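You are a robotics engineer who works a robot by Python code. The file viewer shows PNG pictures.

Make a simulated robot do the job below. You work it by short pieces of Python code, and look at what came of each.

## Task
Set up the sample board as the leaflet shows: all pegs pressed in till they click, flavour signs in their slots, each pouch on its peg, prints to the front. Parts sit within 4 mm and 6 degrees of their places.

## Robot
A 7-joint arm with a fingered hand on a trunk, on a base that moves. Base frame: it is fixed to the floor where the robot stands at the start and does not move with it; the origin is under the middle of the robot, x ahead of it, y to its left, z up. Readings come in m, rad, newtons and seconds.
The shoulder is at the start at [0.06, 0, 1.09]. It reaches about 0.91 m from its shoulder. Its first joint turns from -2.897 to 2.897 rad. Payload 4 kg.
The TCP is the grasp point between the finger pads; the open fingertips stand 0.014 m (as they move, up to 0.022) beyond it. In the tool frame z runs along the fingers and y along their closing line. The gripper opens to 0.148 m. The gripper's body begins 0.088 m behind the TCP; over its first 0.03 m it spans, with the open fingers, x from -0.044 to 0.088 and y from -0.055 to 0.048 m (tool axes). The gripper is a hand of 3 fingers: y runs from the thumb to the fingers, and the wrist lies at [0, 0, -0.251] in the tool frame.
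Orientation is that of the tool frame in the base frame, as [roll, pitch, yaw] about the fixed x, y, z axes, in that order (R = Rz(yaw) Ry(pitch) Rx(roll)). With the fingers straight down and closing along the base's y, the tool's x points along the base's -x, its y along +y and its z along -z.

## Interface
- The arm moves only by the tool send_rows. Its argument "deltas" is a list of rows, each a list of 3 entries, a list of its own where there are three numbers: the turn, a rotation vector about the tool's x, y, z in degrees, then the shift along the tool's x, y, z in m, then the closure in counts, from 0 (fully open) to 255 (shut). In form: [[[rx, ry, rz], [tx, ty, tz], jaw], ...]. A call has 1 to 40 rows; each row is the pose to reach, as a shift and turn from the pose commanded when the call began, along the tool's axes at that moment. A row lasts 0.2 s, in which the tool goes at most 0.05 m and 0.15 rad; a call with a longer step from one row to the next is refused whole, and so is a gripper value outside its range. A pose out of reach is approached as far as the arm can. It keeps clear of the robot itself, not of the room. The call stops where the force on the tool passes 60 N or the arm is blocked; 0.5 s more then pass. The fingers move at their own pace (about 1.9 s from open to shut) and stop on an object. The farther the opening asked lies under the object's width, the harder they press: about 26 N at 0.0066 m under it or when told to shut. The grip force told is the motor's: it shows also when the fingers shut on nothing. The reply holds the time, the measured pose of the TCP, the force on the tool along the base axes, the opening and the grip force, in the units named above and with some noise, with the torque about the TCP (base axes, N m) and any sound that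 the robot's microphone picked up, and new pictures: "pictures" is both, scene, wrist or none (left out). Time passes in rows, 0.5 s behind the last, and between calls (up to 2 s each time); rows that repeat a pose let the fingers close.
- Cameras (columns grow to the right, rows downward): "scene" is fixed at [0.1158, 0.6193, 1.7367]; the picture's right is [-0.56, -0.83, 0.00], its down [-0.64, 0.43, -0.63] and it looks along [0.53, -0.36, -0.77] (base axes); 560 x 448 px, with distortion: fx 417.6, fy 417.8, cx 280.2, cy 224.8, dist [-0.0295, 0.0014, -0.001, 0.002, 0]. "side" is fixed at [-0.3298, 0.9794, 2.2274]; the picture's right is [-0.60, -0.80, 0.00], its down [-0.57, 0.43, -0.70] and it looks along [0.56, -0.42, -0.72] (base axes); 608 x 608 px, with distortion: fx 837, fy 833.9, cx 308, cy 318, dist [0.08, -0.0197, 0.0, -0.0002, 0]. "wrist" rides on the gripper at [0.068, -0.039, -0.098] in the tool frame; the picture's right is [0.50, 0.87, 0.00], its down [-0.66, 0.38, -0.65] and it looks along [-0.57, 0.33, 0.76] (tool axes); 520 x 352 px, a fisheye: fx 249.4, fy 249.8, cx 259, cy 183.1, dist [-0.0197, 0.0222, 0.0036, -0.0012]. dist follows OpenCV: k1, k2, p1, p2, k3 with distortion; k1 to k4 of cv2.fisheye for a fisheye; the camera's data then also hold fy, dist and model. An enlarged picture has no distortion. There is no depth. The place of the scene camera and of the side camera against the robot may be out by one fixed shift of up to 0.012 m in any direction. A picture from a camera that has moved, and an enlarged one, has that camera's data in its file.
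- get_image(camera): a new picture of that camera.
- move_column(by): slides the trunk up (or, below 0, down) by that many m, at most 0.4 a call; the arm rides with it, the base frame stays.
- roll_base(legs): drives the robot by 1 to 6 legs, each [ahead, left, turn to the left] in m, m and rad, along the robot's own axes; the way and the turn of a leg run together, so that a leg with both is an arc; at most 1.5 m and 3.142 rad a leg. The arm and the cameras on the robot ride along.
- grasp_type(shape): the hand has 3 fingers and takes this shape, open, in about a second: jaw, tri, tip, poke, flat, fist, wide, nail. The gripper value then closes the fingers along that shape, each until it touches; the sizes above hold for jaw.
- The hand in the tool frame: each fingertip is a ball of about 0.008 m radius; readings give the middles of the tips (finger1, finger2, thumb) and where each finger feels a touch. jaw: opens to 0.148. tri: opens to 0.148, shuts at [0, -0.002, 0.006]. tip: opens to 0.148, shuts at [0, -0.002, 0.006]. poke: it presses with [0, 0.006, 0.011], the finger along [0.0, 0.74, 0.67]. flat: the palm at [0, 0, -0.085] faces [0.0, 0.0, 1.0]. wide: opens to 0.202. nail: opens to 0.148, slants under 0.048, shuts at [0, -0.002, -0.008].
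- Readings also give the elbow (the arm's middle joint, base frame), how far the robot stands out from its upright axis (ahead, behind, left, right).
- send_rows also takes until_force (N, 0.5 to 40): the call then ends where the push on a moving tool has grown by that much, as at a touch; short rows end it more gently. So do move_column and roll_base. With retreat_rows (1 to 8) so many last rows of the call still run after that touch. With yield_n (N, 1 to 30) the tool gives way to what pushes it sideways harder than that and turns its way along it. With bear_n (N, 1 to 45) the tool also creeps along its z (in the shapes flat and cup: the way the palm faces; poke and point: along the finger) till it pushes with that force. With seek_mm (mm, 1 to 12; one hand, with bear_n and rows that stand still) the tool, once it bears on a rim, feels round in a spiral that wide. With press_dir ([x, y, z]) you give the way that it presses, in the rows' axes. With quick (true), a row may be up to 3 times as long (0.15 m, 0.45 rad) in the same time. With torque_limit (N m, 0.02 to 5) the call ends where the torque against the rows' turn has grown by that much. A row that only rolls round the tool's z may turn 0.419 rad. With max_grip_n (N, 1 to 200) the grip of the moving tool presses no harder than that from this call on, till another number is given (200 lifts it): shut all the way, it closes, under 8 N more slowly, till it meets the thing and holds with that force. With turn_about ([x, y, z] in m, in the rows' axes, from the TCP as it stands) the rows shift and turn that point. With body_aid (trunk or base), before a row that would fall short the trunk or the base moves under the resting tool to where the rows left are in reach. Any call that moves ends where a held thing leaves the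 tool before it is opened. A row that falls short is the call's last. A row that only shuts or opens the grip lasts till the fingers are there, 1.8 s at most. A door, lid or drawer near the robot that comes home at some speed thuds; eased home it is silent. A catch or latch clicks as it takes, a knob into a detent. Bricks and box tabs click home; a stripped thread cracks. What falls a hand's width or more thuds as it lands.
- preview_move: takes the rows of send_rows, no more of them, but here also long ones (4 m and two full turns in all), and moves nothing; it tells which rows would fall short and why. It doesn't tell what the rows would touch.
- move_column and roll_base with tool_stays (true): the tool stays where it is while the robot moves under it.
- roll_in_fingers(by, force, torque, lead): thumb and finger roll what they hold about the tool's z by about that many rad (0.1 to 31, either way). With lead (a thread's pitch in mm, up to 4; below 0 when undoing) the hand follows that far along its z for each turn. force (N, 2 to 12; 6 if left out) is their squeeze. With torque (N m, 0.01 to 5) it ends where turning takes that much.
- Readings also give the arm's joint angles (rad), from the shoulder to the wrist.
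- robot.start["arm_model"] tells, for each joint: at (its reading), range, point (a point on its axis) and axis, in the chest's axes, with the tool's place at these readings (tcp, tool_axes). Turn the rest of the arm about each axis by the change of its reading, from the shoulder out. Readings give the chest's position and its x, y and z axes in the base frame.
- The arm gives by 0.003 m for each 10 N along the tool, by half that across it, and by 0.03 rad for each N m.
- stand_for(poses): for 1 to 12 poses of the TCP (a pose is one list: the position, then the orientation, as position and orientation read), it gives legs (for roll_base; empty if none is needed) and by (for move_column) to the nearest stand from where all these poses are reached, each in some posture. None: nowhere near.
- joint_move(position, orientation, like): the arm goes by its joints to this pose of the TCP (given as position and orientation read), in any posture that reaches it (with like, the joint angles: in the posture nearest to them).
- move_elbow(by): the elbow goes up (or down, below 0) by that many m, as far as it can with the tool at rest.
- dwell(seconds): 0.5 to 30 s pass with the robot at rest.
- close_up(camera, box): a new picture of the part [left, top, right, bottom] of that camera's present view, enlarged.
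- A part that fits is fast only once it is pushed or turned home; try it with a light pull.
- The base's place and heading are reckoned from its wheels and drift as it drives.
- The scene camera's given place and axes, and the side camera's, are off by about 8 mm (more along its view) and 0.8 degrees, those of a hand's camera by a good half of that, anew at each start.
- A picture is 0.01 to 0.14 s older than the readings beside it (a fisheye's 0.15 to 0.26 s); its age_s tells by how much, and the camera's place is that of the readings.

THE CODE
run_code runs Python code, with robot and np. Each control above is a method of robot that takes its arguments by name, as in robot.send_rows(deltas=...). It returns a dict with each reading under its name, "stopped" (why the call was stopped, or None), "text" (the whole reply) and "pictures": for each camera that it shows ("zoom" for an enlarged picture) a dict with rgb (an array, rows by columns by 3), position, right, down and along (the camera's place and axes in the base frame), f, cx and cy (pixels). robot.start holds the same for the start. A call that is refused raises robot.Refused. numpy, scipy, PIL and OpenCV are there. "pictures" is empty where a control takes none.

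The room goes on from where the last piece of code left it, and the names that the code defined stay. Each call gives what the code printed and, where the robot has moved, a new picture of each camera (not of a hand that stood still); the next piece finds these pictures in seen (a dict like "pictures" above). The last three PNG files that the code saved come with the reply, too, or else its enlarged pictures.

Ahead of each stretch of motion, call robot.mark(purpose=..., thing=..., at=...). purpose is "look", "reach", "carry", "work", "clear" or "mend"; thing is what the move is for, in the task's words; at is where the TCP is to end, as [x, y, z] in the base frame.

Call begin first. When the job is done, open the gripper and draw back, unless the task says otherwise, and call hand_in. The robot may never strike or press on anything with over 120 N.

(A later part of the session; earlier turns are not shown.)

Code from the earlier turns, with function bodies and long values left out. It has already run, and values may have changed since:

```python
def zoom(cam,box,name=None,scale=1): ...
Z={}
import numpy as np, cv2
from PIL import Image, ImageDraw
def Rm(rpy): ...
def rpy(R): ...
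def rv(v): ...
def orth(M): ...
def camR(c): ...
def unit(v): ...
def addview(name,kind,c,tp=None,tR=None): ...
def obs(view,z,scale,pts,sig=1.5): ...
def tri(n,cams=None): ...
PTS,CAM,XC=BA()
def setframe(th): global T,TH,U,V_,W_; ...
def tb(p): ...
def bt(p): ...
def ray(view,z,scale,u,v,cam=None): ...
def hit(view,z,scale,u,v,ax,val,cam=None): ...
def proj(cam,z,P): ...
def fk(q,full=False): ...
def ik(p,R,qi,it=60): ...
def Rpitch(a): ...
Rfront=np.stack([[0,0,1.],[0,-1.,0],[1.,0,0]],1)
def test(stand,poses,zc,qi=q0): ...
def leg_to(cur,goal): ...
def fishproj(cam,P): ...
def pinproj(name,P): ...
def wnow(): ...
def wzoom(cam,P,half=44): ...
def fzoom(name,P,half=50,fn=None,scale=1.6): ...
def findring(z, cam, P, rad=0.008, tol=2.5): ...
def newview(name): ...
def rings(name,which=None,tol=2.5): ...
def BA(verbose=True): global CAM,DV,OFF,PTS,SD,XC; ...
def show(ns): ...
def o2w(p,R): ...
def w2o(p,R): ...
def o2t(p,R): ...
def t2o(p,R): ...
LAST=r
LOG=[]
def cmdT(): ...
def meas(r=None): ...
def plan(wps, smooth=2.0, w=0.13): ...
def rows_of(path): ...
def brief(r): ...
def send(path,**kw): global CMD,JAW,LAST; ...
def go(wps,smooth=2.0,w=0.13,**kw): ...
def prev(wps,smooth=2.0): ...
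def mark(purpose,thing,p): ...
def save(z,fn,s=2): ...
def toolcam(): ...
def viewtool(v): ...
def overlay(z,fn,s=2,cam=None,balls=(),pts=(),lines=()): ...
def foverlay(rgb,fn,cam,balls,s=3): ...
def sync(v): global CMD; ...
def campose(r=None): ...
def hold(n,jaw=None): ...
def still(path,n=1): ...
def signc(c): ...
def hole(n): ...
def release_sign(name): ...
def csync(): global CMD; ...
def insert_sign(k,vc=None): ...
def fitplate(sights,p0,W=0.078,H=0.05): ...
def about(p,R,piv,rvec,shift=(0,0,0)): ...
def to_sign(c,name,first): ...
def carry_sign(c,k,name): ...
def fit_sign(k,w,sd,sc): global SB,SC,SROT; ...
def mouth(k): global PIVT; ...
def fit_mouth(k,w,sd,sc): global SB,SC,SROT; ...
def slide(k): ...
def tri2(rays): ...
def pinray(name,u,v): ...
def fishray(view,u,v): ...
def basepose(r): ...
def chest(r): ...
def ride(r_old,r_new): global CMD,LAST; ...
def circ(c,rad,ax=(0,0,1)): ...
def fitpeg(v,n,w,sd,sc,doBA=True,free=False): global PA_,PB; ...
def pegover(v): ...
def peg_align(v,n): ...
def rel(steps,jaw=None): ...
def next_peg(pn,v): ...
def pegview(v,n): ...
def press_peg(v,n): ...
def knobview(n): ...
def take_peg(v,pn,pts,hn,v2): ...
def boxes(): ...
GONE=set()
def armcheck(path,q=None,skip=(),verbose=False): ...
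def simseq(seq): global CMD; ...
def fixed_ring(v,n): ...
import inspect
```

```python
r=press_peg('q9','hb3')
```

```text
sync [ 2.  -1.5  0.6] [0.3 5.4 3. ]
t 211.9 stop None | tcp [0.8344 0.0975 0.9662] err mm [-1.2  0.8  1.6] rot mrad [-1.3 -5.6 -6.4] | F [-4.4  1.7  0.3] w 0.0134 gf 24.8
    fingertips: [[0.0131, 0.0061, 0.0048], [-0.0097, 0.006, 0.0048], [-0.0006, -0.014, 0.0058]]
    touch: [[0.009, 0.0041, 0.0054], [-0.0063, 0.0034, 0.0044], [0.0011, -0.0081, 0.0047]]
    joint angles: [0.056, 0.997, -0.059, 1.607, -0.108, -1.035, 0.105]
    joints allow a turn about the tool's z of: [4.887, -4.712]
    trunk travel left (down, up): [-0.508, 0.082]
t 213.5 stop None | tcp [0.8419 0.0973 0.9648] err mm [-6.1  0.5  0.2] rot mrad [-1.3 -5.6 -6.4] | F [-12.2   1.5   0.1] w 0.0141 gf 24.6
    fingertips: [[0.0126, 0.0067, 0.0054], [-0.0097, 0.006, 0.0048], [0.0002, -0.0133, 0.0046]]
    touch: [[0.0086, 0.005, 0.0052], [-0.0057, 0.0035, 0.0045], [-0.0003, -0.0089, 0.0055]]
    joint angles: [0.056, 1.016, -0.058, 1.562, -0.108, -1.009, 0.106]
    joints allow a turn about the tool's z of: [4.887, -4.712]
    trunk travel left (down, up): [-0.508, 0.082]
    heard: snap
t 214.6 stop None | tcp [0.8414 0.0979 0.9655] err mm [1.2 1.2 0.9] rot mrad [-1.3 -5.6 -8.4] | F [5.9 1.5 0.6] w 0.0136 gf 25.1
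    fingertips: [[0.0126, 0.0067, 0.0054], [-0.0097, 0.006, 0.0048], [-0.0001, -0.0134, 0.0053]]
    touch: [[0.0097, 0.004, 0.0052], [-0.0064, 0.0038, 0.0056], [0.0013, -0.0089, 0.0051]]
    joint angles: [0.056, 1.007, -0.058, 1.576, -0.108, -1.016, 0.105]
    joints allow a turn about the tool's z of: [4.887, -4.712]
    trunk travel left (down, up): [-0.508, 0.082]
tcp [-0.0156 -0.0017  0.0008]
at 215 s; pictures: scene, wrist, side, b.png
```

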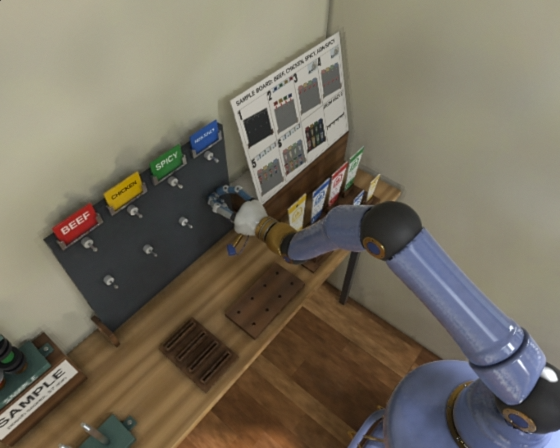

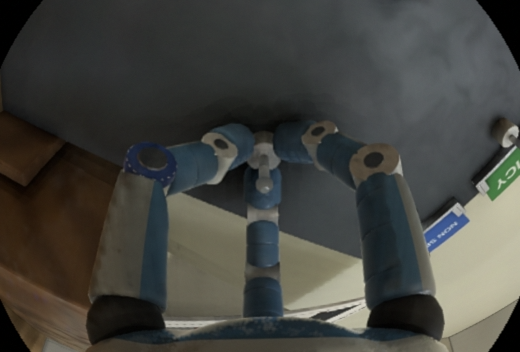

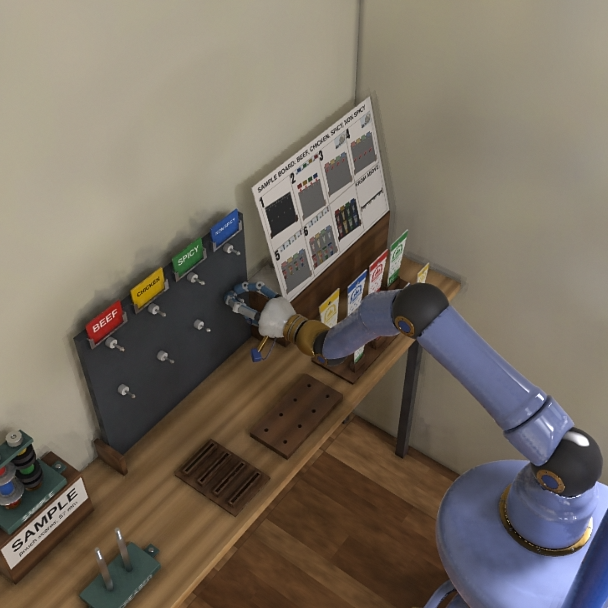

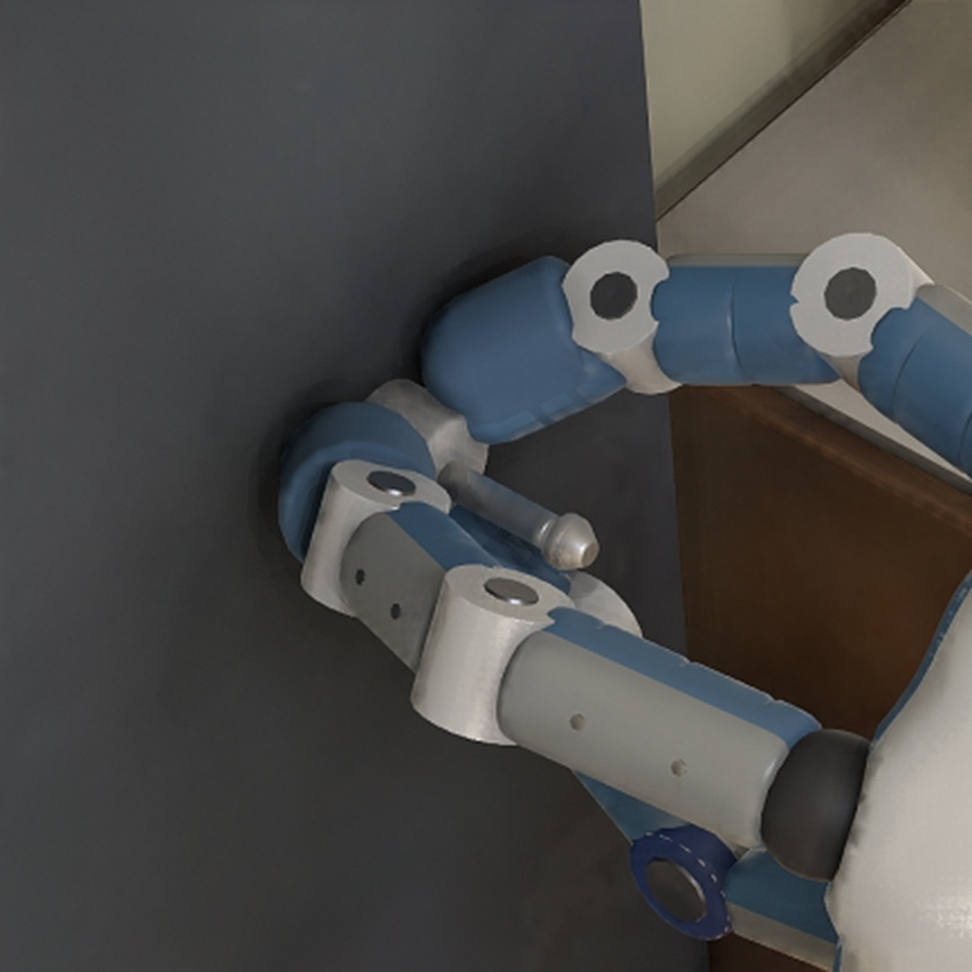

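```python
z=zoom('side',[325,165,400,240]); save(z,'a.png',1.6)
z=zoom('side',[270,215,345,290]); save(z,'b.png',1.6)
z=zoom('scene',[295,95,355,160]); save(z,'c.png',2)
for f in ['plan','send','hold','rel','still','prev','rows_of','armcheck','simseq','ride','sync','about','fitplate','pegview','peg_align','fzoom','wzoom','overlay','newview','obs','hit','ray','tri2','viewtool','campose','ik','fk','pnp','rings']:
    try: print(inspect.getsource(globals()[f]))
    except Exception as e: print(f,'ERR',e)
print(Rfront, GONE)
```

```text
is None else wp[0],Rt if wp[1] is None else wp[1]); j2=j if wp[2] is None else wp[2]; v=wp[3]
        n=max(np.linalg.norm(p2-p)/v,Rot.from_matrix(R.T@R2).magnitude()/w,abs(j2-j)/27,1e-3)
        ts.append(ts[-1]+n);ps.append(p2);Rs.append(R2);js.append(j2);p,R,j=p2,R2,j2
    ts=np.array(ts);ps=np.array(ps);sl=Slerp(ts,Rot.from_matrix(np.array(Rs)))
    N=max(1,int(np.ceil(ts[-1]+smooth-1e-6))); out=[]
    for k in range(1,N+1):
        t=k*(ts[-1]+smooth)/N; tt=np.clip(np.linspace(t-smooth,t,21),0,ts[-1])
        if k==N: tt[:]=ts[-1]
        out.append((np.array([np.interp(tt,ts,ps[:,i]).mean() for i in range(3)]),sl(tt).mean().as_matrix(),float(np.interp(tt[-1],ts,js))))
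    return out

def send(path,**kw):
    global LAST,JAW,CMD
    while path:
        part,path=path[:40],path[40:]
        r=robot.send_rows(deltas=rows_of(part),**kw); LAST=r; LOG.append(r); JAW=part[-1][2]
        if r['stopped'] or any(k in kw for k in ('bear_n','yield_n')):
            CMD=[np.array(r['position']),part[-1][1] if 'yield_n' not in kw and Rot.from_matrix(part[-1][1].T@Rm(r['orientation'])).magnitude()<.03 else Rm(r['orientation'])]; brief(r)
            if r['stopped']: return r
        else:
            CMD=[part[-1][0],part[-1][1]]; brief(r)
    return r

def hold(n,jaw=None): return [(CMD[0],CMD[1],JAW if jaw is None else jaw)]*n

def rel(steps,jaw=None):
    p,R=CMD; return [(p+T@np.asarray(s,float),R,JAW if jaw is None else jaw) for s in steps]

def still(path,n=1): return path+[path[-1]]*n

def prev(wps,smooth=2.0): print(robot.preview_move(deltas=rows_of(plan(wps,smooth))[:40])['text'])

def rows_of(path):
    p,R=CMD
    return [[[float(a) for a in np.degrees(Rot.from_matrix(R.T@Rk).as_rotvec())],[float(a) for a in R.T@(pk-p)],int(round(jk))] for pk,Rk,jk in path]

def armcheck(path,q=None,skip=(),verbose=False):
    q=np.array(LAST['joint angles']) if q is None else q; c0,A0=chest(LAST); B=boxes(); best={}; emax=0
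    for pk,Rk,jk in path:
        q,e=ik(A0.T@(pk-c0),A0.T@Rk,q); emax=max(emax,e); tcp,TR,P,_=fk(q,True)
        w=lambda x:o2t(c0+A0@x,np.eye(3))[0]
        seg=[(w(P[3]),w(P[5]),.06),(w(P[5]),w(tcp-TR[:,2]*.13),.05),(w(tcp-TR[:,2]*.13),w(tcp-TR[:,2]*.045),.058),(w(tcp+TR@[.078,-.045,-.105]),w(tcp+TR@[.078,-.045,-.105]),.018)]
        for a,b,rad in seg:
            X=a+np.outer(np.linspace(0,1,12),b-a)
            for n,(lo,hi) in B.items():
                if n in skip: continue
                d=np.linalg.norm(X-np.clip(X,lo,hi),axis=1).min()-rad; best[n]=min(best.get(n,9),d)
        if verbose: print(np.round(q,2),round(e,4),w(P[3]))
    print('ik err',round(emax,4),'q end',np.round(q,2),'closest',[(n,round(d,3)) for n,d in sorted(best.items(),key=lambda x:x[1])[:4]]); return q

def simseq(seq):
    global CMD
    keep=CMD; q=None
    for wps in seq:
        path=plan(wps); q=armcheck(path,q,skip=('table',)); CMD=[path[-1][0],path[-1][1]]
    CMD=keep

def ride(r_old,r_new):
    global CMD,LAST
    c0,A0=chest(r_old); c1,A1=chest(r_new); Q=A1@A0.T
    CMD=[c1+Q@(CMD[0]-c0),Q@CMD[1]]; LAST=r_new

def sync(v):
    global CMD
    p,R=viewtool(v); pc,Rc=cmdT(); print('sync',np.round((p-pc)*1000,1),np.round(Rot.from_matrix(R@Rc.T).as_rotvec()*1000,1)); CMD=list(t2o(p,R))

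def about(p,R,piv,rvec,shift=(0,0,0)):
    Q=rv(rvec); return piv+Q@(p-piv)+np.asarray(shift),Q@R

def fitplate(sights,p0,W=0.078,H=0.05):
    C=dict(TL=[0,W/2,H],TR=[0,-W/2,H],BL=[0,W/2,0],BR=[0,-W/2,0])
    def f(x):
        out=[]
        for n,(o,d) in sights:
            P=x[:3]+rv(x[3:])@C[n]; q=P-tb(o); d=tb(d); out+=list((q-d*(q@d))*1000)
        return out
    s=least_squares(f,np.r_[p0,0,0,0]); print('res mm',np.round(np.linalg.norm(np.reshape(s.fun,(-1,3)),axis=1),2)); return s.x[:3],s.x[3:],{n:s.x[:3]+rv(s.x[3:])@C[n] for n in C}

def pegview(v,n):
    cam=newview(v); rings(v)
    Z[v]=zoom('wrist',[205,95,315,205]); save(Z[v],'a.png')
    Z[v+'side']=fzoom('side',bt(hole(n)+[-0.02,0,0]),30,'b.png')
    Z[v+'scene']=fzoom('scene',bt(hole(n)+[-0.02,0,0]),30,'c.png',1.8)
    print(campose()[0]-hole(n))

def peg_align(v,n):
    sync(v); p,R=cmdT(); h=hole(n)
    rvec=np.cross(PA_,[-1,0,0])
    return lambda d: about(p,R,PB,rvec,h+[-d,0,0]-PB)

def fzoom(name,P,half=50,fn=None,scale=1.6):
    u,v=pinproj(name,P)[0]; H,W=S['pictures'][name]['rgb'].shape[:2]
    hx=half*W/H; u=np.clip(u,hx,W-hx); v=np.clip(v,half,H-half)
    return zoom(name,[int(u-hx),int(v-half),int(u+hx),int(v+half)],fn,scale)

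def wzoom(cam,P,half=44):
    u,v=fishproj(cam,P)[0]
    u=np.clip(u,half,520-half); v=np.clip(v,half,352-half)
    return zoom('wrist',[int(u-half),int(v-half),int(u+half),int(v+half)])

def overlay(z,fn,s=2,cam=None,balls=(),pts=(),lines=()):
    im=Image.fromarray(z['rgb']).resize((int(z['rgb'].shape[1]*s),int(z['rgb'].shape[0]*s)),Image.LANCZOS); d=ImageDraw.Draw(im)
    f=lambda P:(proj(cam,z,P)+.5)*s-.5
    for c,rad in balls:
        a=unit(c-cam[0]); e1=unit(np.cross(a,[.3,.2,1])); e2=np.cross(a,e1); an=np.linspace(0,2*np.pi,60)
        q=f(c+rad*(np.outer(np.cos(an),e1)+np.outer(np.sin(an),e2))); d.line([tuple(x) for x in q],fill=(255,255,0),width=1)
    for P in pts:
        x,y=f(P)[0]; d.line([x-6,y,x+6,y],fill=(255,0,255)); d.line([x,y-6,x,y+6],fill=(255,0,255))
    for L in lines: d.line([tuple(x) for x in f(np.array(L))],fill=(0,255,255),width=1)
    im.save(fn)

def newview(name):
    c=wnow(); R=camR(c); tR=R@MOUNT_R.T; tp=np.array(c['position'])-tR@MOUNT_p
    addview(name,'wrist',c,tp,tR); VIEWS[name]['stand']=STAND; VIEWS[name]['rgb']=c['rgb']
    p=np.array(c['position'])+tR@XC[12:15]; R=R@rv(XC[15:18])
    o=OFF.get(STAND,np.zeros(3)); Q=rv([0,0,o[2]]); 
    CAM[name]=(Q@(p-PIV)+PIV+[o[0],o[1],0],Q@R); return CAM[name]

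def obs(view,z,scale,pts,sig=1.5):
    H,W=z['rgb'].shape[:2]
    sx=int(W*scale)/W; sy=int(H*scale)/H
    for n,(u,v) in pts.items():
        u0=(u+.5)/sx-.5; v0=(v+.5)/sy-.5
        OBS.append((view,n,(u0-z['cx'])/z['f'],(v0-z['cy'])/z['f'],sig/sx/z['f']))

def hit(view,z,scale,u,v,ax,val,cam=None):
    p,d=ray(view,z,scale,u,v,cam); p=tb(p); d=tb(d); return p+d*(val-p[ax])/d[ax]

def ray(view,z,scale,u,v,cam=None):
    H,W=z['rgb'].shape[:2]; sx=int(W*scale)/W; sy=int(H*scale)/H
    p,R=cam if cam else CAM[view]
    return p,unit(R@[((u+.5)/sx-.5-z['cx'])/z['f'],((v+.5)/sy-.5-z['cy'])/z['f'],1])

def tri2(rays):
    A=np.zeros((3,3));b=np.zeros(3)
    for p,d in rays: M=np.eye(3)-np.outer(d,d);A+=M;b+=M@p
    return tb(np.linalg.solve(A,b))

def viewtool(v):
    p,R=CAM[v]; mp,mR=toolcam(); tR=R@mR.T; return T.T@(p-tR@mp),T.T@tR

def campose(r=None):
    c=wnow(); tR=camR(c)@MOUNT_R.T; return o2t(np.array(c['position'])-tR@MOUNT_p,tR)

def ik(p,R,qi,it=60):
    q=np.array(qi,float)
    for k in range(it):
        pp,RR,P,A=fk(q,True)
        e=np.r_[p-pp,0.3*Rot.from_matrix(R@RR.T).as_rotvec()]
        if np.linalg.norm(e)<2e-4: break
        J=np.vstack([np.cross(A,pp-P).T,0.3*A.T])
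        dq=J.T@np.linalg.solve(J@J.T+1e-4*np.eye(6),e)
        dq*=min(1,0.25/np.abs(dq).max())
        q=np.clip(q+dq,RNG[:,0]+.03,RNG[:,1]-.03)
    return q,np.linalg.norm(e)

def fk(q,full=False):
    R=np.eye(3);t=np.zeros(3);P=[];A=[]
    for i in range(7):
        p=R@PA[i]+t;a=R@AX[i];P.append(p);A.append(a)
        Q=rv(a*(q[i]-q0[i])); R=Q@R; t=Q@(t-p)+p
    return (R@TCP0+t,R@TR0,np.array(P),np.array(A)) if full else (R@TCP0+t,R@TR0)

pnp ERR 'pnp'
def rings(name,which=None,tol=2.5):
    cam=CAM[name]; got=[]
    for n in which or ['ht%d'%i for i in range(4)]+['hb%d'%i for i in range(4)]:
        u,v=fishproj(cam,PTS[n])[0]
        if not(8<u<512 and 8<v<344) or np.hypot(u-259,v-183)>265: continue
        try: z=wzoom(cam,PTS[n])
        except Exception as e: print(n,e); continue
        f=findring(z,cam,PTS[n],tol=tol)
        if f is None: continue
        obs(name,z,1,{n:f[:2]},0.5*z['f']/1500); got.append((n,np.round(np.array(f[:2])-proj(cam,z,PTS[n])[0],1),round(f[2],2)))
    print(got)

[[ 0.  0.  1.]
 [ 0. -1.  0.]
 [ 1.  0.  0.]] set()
at 215 s; pictures: a.png, b.png, c.png
```

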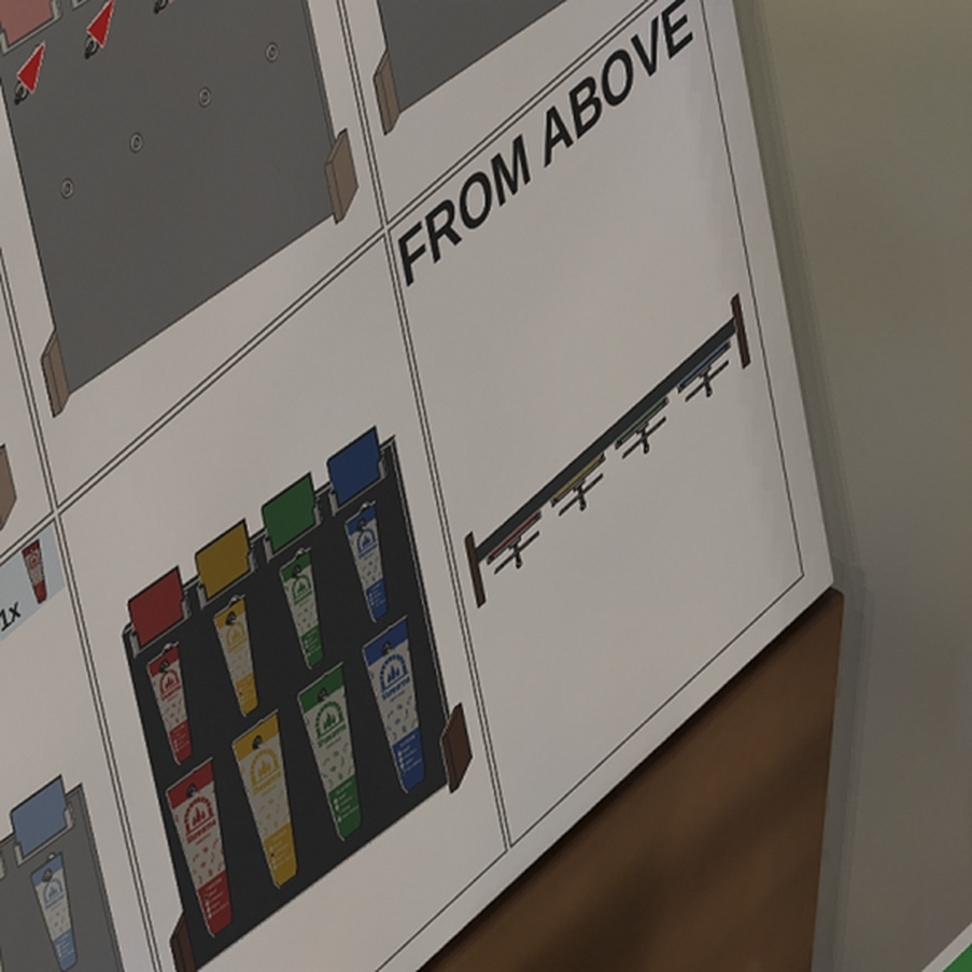

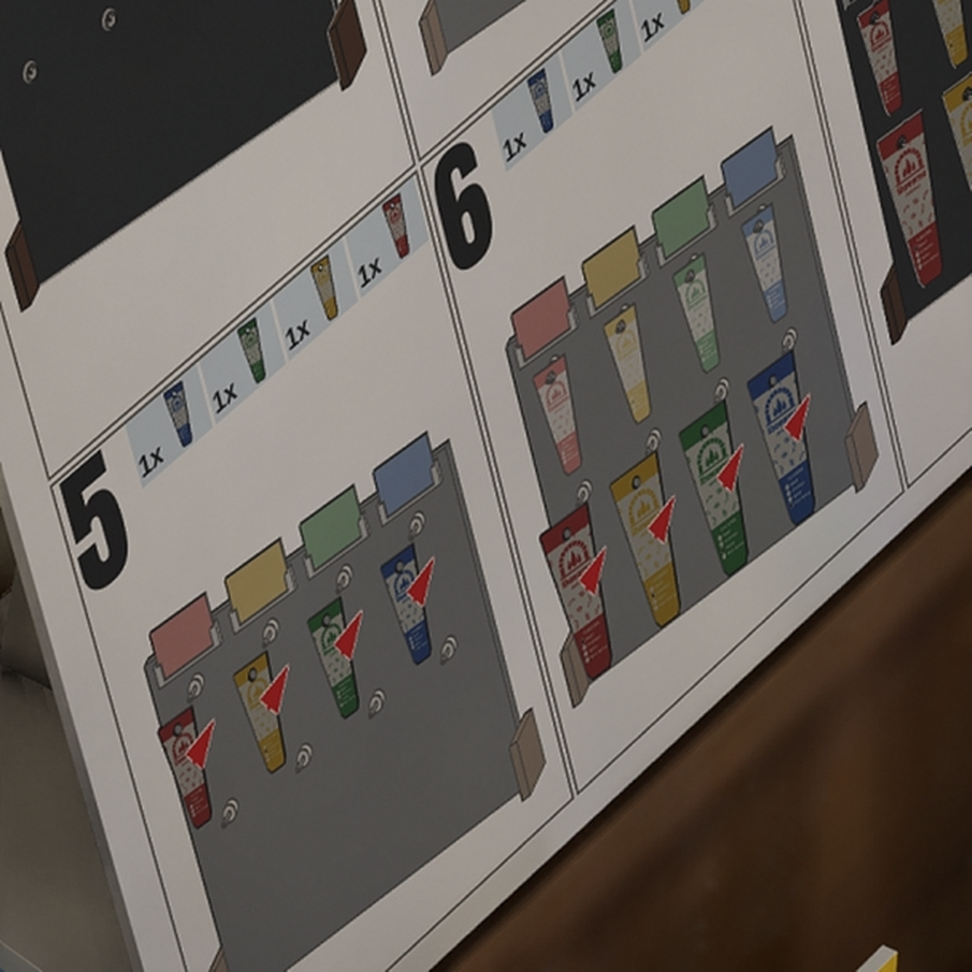

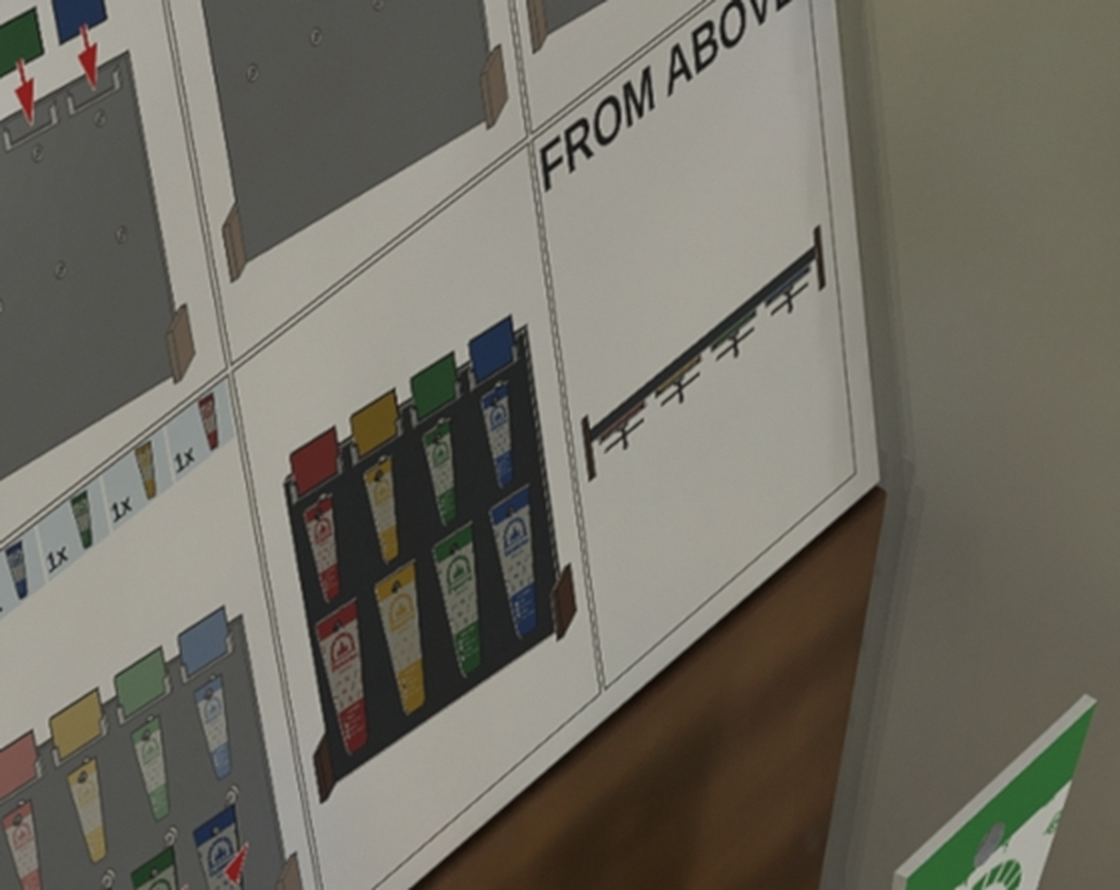

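```python
zz=zoom('side',[358,185,386,215]); print(zz['rgb'].shape, zz['f'])
save(zz,'a.png',1.6)
z0=zoom('side',[325,165,400,240])
# rectify with panel frame corners (in a.png of last call, scale 1.6)
import cv2
def zpix(za,sa,uv,zb):
    H,W=za['rgb'].shape[:2]; s=int(W*sa)/W
    x=((uv[0]+.5)/s-.5-za['cx'])/za['f']; y=((uv[1]+.5)/s-.5-za['cy'])/za['f']
    return [x*zb['f']+zb['cx'],y*zb['f']+zb['cy']]
print(z0['cx'],z0['cy'],z0['f'],zz['cx'],zz['cy'],zz['f'], z0['along'], zz['along'])
src=np.float32([zpix(z0,1.6,uv,zz) for uv in [(390,231),(697,-25),(803,575),(511,846)]])
dst=np.float32([(0,0),(1400,0),(1400,1700),(0,1700)])
Hm=cv2.getPerspectiveTransform(src,dst)
im=cv2.warpPerspective(zz['rgb'],Hm,(1400,1700),flags=cv2.INTER_CUBIC)
Image.fromarray(im[700:1250]).save('b.png')
```

```text
(608, 608, 3) 12849.8
-137.4 1242.3 6789.4 -676.6 2118.9 12849.8 [ 0.556  -0.4177 -0.7186] [ 0.556  -0.4177 -0.7186]
at 215 s; pictures: a.png, b.png
```

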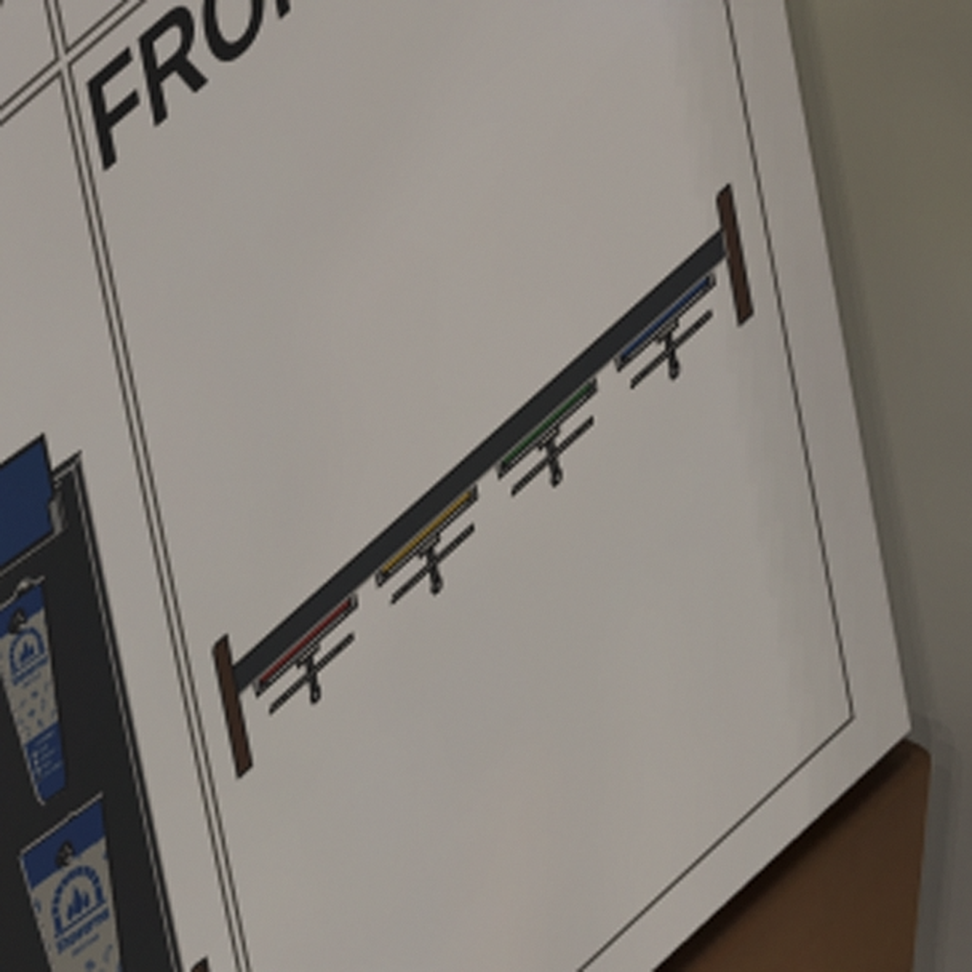

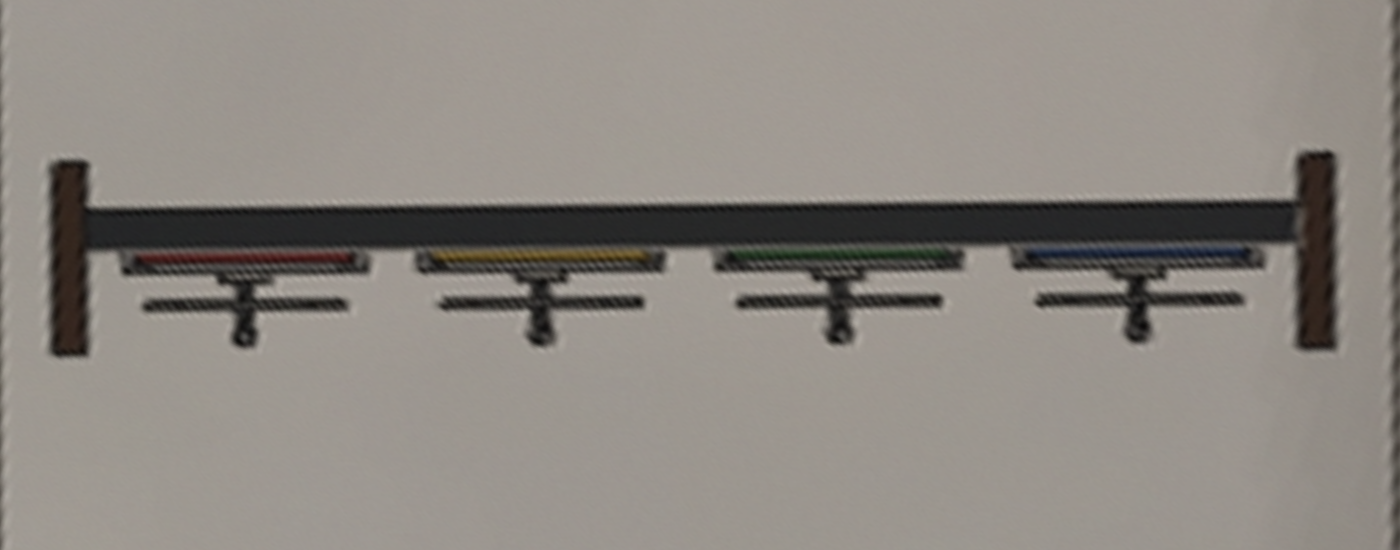

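```python
import types
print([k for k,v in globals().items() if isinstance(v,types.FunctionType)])
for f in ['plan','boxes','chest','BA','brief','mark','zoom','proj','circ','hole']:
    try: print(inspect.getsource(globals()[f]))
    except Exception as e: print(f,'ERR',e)
for n in PTS:
    if n[0] in 'SL': print(n,tb(PTS[n]))
```

```text
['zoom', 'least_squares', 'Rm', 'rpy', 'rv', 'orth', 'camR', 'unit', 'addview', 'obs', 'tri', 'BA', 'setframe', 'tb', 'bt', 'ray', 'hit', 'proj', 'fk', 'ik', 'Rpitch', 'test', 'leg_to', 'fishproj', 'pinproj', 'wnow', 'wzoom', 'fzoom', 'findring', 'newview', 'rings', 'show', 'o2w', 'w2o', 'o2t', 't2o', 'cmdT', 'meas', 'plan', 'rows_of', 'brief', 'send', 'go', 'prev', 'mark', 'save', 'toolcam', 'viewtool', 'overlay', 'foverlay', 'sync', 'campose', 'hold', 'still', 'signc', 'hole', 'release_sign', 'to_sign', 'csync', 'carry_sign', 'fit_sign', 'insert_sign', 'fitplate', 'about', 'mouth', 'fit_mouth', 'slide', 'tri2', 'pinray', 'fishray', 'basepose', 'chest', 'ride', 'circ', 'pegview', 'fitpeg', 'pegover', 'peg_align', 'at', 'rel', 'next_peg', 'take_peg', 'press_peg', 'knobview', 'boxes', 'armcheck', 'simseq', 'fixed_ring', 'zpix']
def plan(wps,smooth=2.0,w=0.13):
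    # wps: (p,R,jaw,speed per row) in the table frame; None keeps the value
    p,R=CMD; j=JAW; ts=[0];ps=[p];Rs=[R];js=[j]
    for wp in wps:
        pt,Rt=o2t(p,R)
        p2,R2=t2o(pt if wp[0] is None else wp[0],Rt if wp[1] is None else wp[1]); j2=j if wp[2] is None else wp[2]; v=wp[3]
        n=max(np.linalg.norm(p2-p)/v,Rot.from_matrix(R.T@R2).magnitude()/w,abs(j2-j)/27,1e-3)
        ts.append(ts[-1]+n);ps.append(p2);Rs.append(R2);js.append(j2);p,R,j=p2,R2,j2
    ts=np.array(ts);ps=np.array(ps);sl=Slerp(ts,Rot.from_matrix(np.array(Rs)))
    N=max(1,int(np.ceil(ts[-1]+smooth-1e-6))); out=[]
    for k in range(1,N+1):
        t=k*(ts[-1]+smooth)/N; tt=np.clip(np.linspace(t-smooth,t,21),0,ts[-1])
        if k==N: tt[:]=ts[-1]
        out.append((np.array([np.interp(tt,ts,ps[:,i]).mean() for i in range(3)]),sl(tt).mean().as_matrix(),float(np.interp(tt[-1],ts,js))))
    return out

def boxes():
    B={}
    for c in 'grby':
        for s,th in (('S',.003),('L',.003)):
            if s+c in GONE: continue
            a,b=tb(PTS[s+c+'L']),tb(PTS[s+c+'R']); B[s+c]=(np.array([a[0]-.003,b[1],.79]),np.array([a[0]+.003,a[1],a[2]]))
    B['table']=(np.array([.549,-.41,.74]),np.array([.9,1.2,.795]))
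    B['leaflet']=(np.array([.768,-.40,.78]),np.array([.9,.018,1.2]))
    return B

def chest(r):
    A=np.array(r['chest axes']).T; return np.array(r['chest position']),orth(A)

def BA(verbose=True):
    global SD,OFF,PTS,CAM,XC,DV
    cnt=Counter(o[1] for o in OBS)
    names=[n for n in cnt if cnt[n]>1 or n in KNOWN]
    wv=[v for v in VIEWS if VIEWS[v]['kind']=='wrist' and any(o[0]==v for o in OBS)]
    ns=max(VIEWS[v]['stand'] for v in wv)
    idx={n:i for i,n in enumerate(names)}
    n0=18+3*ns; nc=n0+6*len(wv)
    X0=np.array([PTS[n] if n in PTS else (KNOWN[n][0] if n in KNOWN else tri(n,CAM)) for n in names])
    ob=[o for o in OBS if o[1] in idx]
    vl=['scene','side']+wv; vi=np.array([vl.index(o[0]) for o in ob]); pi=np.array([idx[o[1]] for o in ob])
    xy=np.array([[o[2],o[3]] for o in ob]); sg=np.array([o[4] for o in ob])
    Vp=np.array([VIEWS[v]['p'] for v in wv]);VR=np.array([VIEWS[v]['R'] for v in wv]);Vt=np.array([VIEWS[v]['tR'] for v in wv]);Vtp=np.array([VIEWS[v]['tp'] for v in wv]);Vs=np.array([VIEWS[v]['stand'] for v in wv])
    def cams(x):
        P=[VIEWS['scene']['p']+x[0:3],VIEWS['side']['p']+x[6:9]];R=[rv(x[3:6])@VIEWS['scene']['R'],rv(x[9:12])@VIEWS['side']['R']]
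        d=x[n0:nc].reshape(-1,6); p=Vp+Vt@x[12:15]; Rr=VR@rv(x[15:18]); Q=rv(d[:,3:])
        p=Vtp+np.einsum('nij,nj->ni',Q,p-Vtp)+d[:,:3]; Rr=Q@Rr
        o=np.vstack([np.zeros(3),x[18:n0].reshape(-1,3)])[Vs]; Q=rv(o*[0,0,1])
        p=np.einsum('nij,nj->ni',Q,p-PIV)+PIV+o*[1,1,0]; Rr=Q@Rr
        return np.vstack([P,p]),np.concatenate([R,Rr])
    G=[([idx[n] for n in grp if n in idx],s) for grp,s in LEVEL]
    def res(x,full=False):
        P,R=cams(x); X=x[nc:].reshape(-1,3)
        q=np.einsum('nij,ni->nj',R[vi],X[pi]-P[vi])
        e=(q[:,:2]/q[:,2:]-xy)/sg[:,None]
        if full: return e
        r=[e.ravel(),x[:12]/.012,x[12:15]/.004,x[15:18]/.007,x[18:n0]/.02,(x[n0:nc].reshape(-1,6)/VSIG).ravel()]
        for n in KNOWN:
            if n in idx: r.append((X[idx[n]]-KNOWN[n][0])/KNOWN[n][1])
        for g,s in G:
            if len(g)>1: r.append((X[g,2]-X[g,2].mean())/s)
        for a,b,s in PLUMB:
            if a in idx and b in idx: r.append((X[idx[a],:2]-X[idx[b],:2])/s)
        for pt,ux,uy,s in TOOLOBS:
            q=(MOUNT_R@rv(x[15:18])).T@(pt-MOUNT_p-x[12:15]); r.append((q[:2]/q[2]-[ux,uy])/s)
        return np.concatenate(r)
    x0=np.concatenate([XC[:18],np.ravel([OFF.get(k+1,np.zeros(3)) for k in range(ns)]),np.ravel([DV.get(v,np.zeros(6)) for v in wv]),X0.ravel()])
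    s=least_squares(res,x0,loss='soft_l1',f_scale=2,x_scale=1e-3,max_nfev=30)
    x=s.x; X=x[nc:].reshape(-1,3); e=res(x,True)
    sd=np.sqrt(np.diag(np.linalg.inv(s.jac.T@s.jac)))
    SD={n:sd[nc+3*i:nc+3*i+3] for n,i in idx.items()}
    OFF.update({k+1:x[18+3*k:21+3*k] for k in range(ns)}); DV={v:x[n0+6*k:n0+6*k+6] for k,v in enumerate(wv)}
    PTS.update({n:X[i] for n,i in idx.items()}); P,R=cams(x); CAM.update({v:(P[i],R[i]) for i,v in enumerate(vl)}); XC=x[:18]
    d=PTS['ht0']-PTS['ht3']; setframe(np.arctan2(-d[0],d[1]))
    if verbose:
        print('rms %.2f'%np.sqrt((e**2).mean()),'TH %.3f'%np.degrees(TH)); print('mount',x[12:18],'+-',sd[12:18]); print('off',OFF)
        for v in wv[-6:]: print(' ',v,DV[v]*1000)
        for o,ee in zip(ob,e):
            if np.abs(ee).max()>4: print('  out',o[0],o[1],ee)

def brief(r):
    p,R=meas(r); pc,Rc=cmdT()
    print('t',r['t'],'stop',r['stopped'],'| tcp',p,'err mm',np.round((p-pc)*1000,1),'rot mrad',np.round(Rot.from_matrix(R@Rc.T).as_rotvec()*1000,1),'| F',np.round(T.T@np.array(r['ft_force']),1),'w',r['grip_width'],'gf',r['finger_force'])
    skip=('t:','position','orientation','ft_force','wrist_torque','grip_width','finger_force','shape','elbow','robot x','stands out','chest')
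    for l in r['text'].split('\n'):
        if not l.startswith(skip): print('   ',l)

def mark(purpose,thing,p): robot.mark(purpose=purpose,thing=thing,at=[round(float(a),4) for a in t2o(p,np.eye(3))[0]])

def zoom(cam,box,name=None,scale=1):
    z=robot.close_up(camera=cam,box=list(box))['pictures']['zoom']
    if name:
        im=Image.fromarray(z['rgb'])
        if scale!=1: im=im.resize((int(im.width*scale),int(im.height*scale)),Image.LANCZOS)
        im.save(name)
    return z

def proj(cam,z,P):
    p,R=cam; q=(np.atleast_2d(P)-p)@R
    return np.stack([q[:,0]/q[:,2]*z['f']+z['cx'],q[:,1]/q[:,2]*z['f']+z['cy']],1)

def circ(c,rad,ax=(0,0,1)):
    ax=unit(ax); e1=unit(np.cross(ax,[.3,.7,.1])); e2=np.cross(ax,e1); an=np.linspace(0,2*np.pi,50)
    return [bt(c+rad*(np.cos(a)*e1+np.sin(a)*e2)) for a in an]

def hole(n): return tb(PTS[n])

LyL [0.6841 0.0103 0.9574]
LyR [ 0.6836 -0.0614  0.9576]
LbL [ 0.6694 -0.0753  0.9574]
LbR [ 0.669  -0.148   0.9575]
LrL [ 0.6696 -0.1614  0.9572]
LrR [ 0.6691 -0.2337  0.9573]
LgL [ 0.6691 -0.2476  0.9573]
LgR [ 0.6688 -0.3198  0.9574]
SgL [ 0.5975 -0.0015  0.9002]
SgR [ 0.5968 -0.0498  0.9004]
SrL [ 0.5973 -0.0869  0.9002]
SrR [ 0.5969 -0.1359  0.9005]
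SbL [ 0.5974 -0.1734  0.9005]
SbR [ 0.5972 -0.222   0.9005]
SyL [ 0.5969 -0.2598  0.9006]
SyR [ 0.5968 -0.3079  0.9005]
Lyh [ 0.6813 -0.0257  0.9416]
at 215 s; pictures: none, as the robot has not moved
```

```python
for r in LOG[:45]:
    p,R=o2t(np.array(r['position']),Rm(r['orientation']))
    print(round(r['time'],1) if 'time' in r else '',np.round(p,3),'z',np.round(R[:,2],2),'x',np.round(R[:,0],2),round(r['grip_width'],4),r.get('grip_force'))
print(list(LOG[-1].keys())); print(list(Z.keys()))
```

```text
[0.678 0.377 0.885] z [ 0.  0. -1.] x [-0.  1.  0.] 0.028 None
 [0.683 0.378 0.83 ] z [ 0.  0. -1.] x [0. 1. 0.] 0.0211 None
 [0.682 0.378 0.83 ] z [ 0.  0. -1.] x [0. 1. 0.] 0.0021 None
 [0.849 0.421 1.196] z [ 0.12 -0.   -0.99] x [ 0.  1. -0.] 0.0022 None
 [0.855 0.423 1.17 ] z [ 0.12 -0.   -0.99] x [ 0.  1. -0.] 0.0023 None
 [0.854 0.422 1.168] z [ 0.12 -0.   -0.99] x [ 0.  1. -0.] 0.0285 None
 [0.604 0.377 0.831] z [ 0. -0. -1.] x [ 0.  1. -0.] 0.0234 None
 [0.601 0.375 0.83 ] z [ 0. -0. -1.] x [ 0.  1. -0.] 0.0032 None
 [0.85  0.313 1.198] z [ 0.11 -0.   -0.99] x [ 0.  1. -0.] 0.0011 None
 [0.849 0.316 1.193] z [ 0.12  0.   -0.99] x [0. 1. 0.] 0.0012 None
 [0.847 0.316 1.182] z [ 0.12 -0.   -0.99] x [ 0.  1. -0.] 0.0012 None
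 [0.85  0.316 1.181] z [ 0.12  0.   -0.99] x [-0.01  1.    0.  ] 0.0011 None
 [0.853 0.313 1.168] z [ 0.12  0.11 -0.99] x [-0.03  0.99  0.1 ] 0.0011 None
 [0.853 0.313 1.168] z [ 0.12  0.11 -0.99] x [-0.03  0.99  0.1 ] 0.0284 None
 [0.721 0.376 0.83 ] z [-0.  0. -1.] x [-0.  1.  0.] 0.0231 None
 [0.721 0.376 0.83 ] z [-0.  0. -1.] x [-0.  1.  0.] 0.0049 None
 [0.846 0.206 1.194] z [ 0.12  0.01 -0.99] x [0.   1.   0.01] 0.0037 None
 [0.851 0.208 1.189] z [ 0.12  0.03 -0.99] x [-0.03  1.    0.03] 0.0037 None
 [0.854 0.206 1.168] z [ 0.12  0.03 -0.99] x [-0.03  1.    0.03] 0.0039 None
 [0.856 0.207 1.167] z [ 0.12  0.03 -0.99] x [-0.03  1.    0.03] 0.0278 None
 [0.641 0.375 0.829] z [-0.  0. -1.] x [-0.  1.  0.] 0.0243 None
 [0.641 0.375 0.829] z [ 0.  0. -1.] x [-0.  1.  0.] 0.0026 None
 [0.846 0.098 1.198] z [ 0.12 -0.   -0.99] x [-0.  1. -0.] 0.0022 None
 [0.851 0.099 1.19 ] z [ 0.12  0.02 -0.99] x [-0.03  1.    0.02] 0.0022 None
 [0.854 0.099 1.169] z [ 0.12  0.02 -0.99] x [-0.03  1.    0.02] 0.0022 None
 [0.855 0.098 1.167] z [ 0.12  0.02 -0.99] x [-0.03  1.    0.01] 0.0311 None
 [0.794 0.128 1.213] z [ 0.  0. -1.] x [-0.01  1.    0.  ] 0.0311 None
 [0.596 0.24  0.859] z [ 0. -0. -1.] x [-0.01  1.   -0.  ] 0.0311 None
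 [0.603 0.241 0.81 ] z [ 0. -0. -1.] x [-0.01  1.   -0.  ] 0.0292 None
 [0.603 0.239 0.811] z [ 0. -0. -1.] x [-0.01  1.   -0.  ] 0.0159 None
 [0.603 0.24  0.846] z [ 0. -0. -1.] x [-0.01  1.   -0.  ] 0.0151 None
 [0.82  0.422 1.1  ] z [ 1.   -0.01  0.  ] x [ 0.01  1.   -0.01] 0.0148 None
 [0.837 0.422 1.099] z [1.   0.02 0.01] x [-0.02  1.   -0.  ] 0.0145 None
 [0.843 0.422 1.099] z [1.   0.02 0.01] x [-0.02  1.   -0.  ] 0.0146 None
 [0.842 0.422 1.099] z [1.   0.02 0.01] x [-0.02  1.   -0.  ] 0.0144 None
 [0.842 0.422 1.098] z [1.   0.02 0.01] x [-0.02  1.   -0.  ] 0.0142 None
 [0.842 0.422 1.099] z [1.   0.02 0.01] x [-0.02  1.   -0.  ] 0.0207 None
 [0.602 0.192 0.853] z [ 0.  0. -1.] x [0. 1. 0.] 0.0271 None
 [0.603 0.192 0.811] z [ 0.  0. -1.] x [0. 1. 0.] 0.0267 None
 [0.603 0.192 0.811] z [ 0.  0. -1.] x [0. 1. 0.] 0.0122 None
 [0.82  0.314 1.099] z [ 1. -0. -0.] x [0. 1. 0.] 0.0143 None
 [0.836 0.317 1.1  ] z [ 1.  0. -0.] x [-0.  1.  0.] 0.0143 None
 [0.843 0.317 1.1  ] z [ 1.  0. -0.] x [-0.  1.  0.] 0.0149 None
 [0.842 0.317 1.1  ] z [ 1. -0. -0.] x [0. 1. 0.] 0.0148 None
 [0.84  0.317 1.099] z [ 1. -0. -0.] x [0. 1. 0.] 0.0216 None
['stopped', 'text', 't', 'position', 'orientation', 'ft_force', 'wrist_torque', 'grip_width', 'finger_force', 'shape', 'fingertips', 'touch', 'joint angles', 'elbow', "joints allow a turn about the tool's z of", 'trunk travel left (down, up)', 'robot x, y, heading', 'stands out', 'chest position', 'chest axes', 'pictures']
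['side_signs', 'side_pegs', 'side_pouch', 'side_slots1', 'side_slots2', 'side_leaf', 'scene_signs', 'scene_pegs', 'scene_pouch', 'scene_board', 'wrist_pegs', 'wrist_pouch', 'wrist_board', 'side_hand', 'scene_hand', 'scene_foot', 'side_foot', 'side_body', 'w1_pegs', 'w1_signs', 'w1_slots', 'w2a', 'w2b', 'side2', 'w2c', 'w3a', 'w3b', 'w4a', 'side4', 'scene4', 'w4b', 's1', 's1side', 's1scene', 's1b', 's1c', 's1c2', 's1d', 's1d2', 'g0', 's2', 's2side', 's2scene', 's2m', 's2mside', 's2mscene', 'b0', 's3', 's3side', 's3scene', 's3m', 's3mside', 's3mscene', 'w5a', 'w5b', 'p0', 'p1', 'p2', 'p3', 'q0', 'q0side', 'q0scene', 'q1', 'q1side', 'q1scene', 'q2', 'q2side', 'q2scene', 'p4', 'q3', 'q3side', 'q3scene', 'p5', 'kht1side', 'kht1scene', 'q4', 'q4side', 'q4scene', 'p6', 'kht2side', 'kht2scene', 'q5', 'q5side', 'q5scene', 'p7', 'kht3side', 'kht3scene', 'q6', 'q6side', 'q6scene', 'p8', 'khb0side', 'khb0scene', 'q7', 'q7side', 'q7scene', 'p9', 'khb1side', 'khb1scene', 'q8', 'q8side', 'q8scene', 'p10', 'khb2side', 'khb2scene', 'p10pouch', 'q9', 'q9side', 'q9scene']
at 215 s; pictures: none, as the robot has not moved
```

```python
save(Z['side_pouch'],'a.png',1.6); save(Z['scene_pouch'],'b.png',1.8); save(Z['p10pouch'],'c.png',2)
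print(LAST['text'])
```

```text
t: 214.6
position: [0.7776, 0.3261, 0.9655]
orientation: [1.574, 0.001, 1.851]
ft_force: [5.2, 3.1, 0.6]
wrist_torque: [-0.01, 0.01, 0.03]
grip_width: 0.0136
finger_force: 25.1
shape: jaw
fingertips: [[0.0126, 0.0067, 0.0054], [-0.0097, 0.006, 0.0048], [-0.0001, -0.0134, 0.0053]]
touch: [[0.0097, 0.004, 0.0052], [-0.0064, 0.0038, 0.0056], [0.0013, -0.0089, 0.0051]]
joint angles: [0.056, 1.007, -0.058, 1.576, -0.108, -1.016, 0.105]
elbow: [0.3376, 0.2316, 1.2198]
joints allow a turn about the tool's z of: [4.887, -4.712]
trunk travel left (down, up): [-0.508, 0.082]
robot x, y, heading: [-0.0153, 0.1521, 0.277]
stands out: [0.832, 0.353, 0.336, 0.295]
chest position: [-0.0195, 0.1494, 1.0727]
chest axes: [[0.9619, 0.2733, -0.0006], [-0.2733, 0.9619, -0.0001], [0.0006, 0.0003, 1.0]]
at 215 s; pictures: a.png, b.png, c.png
```

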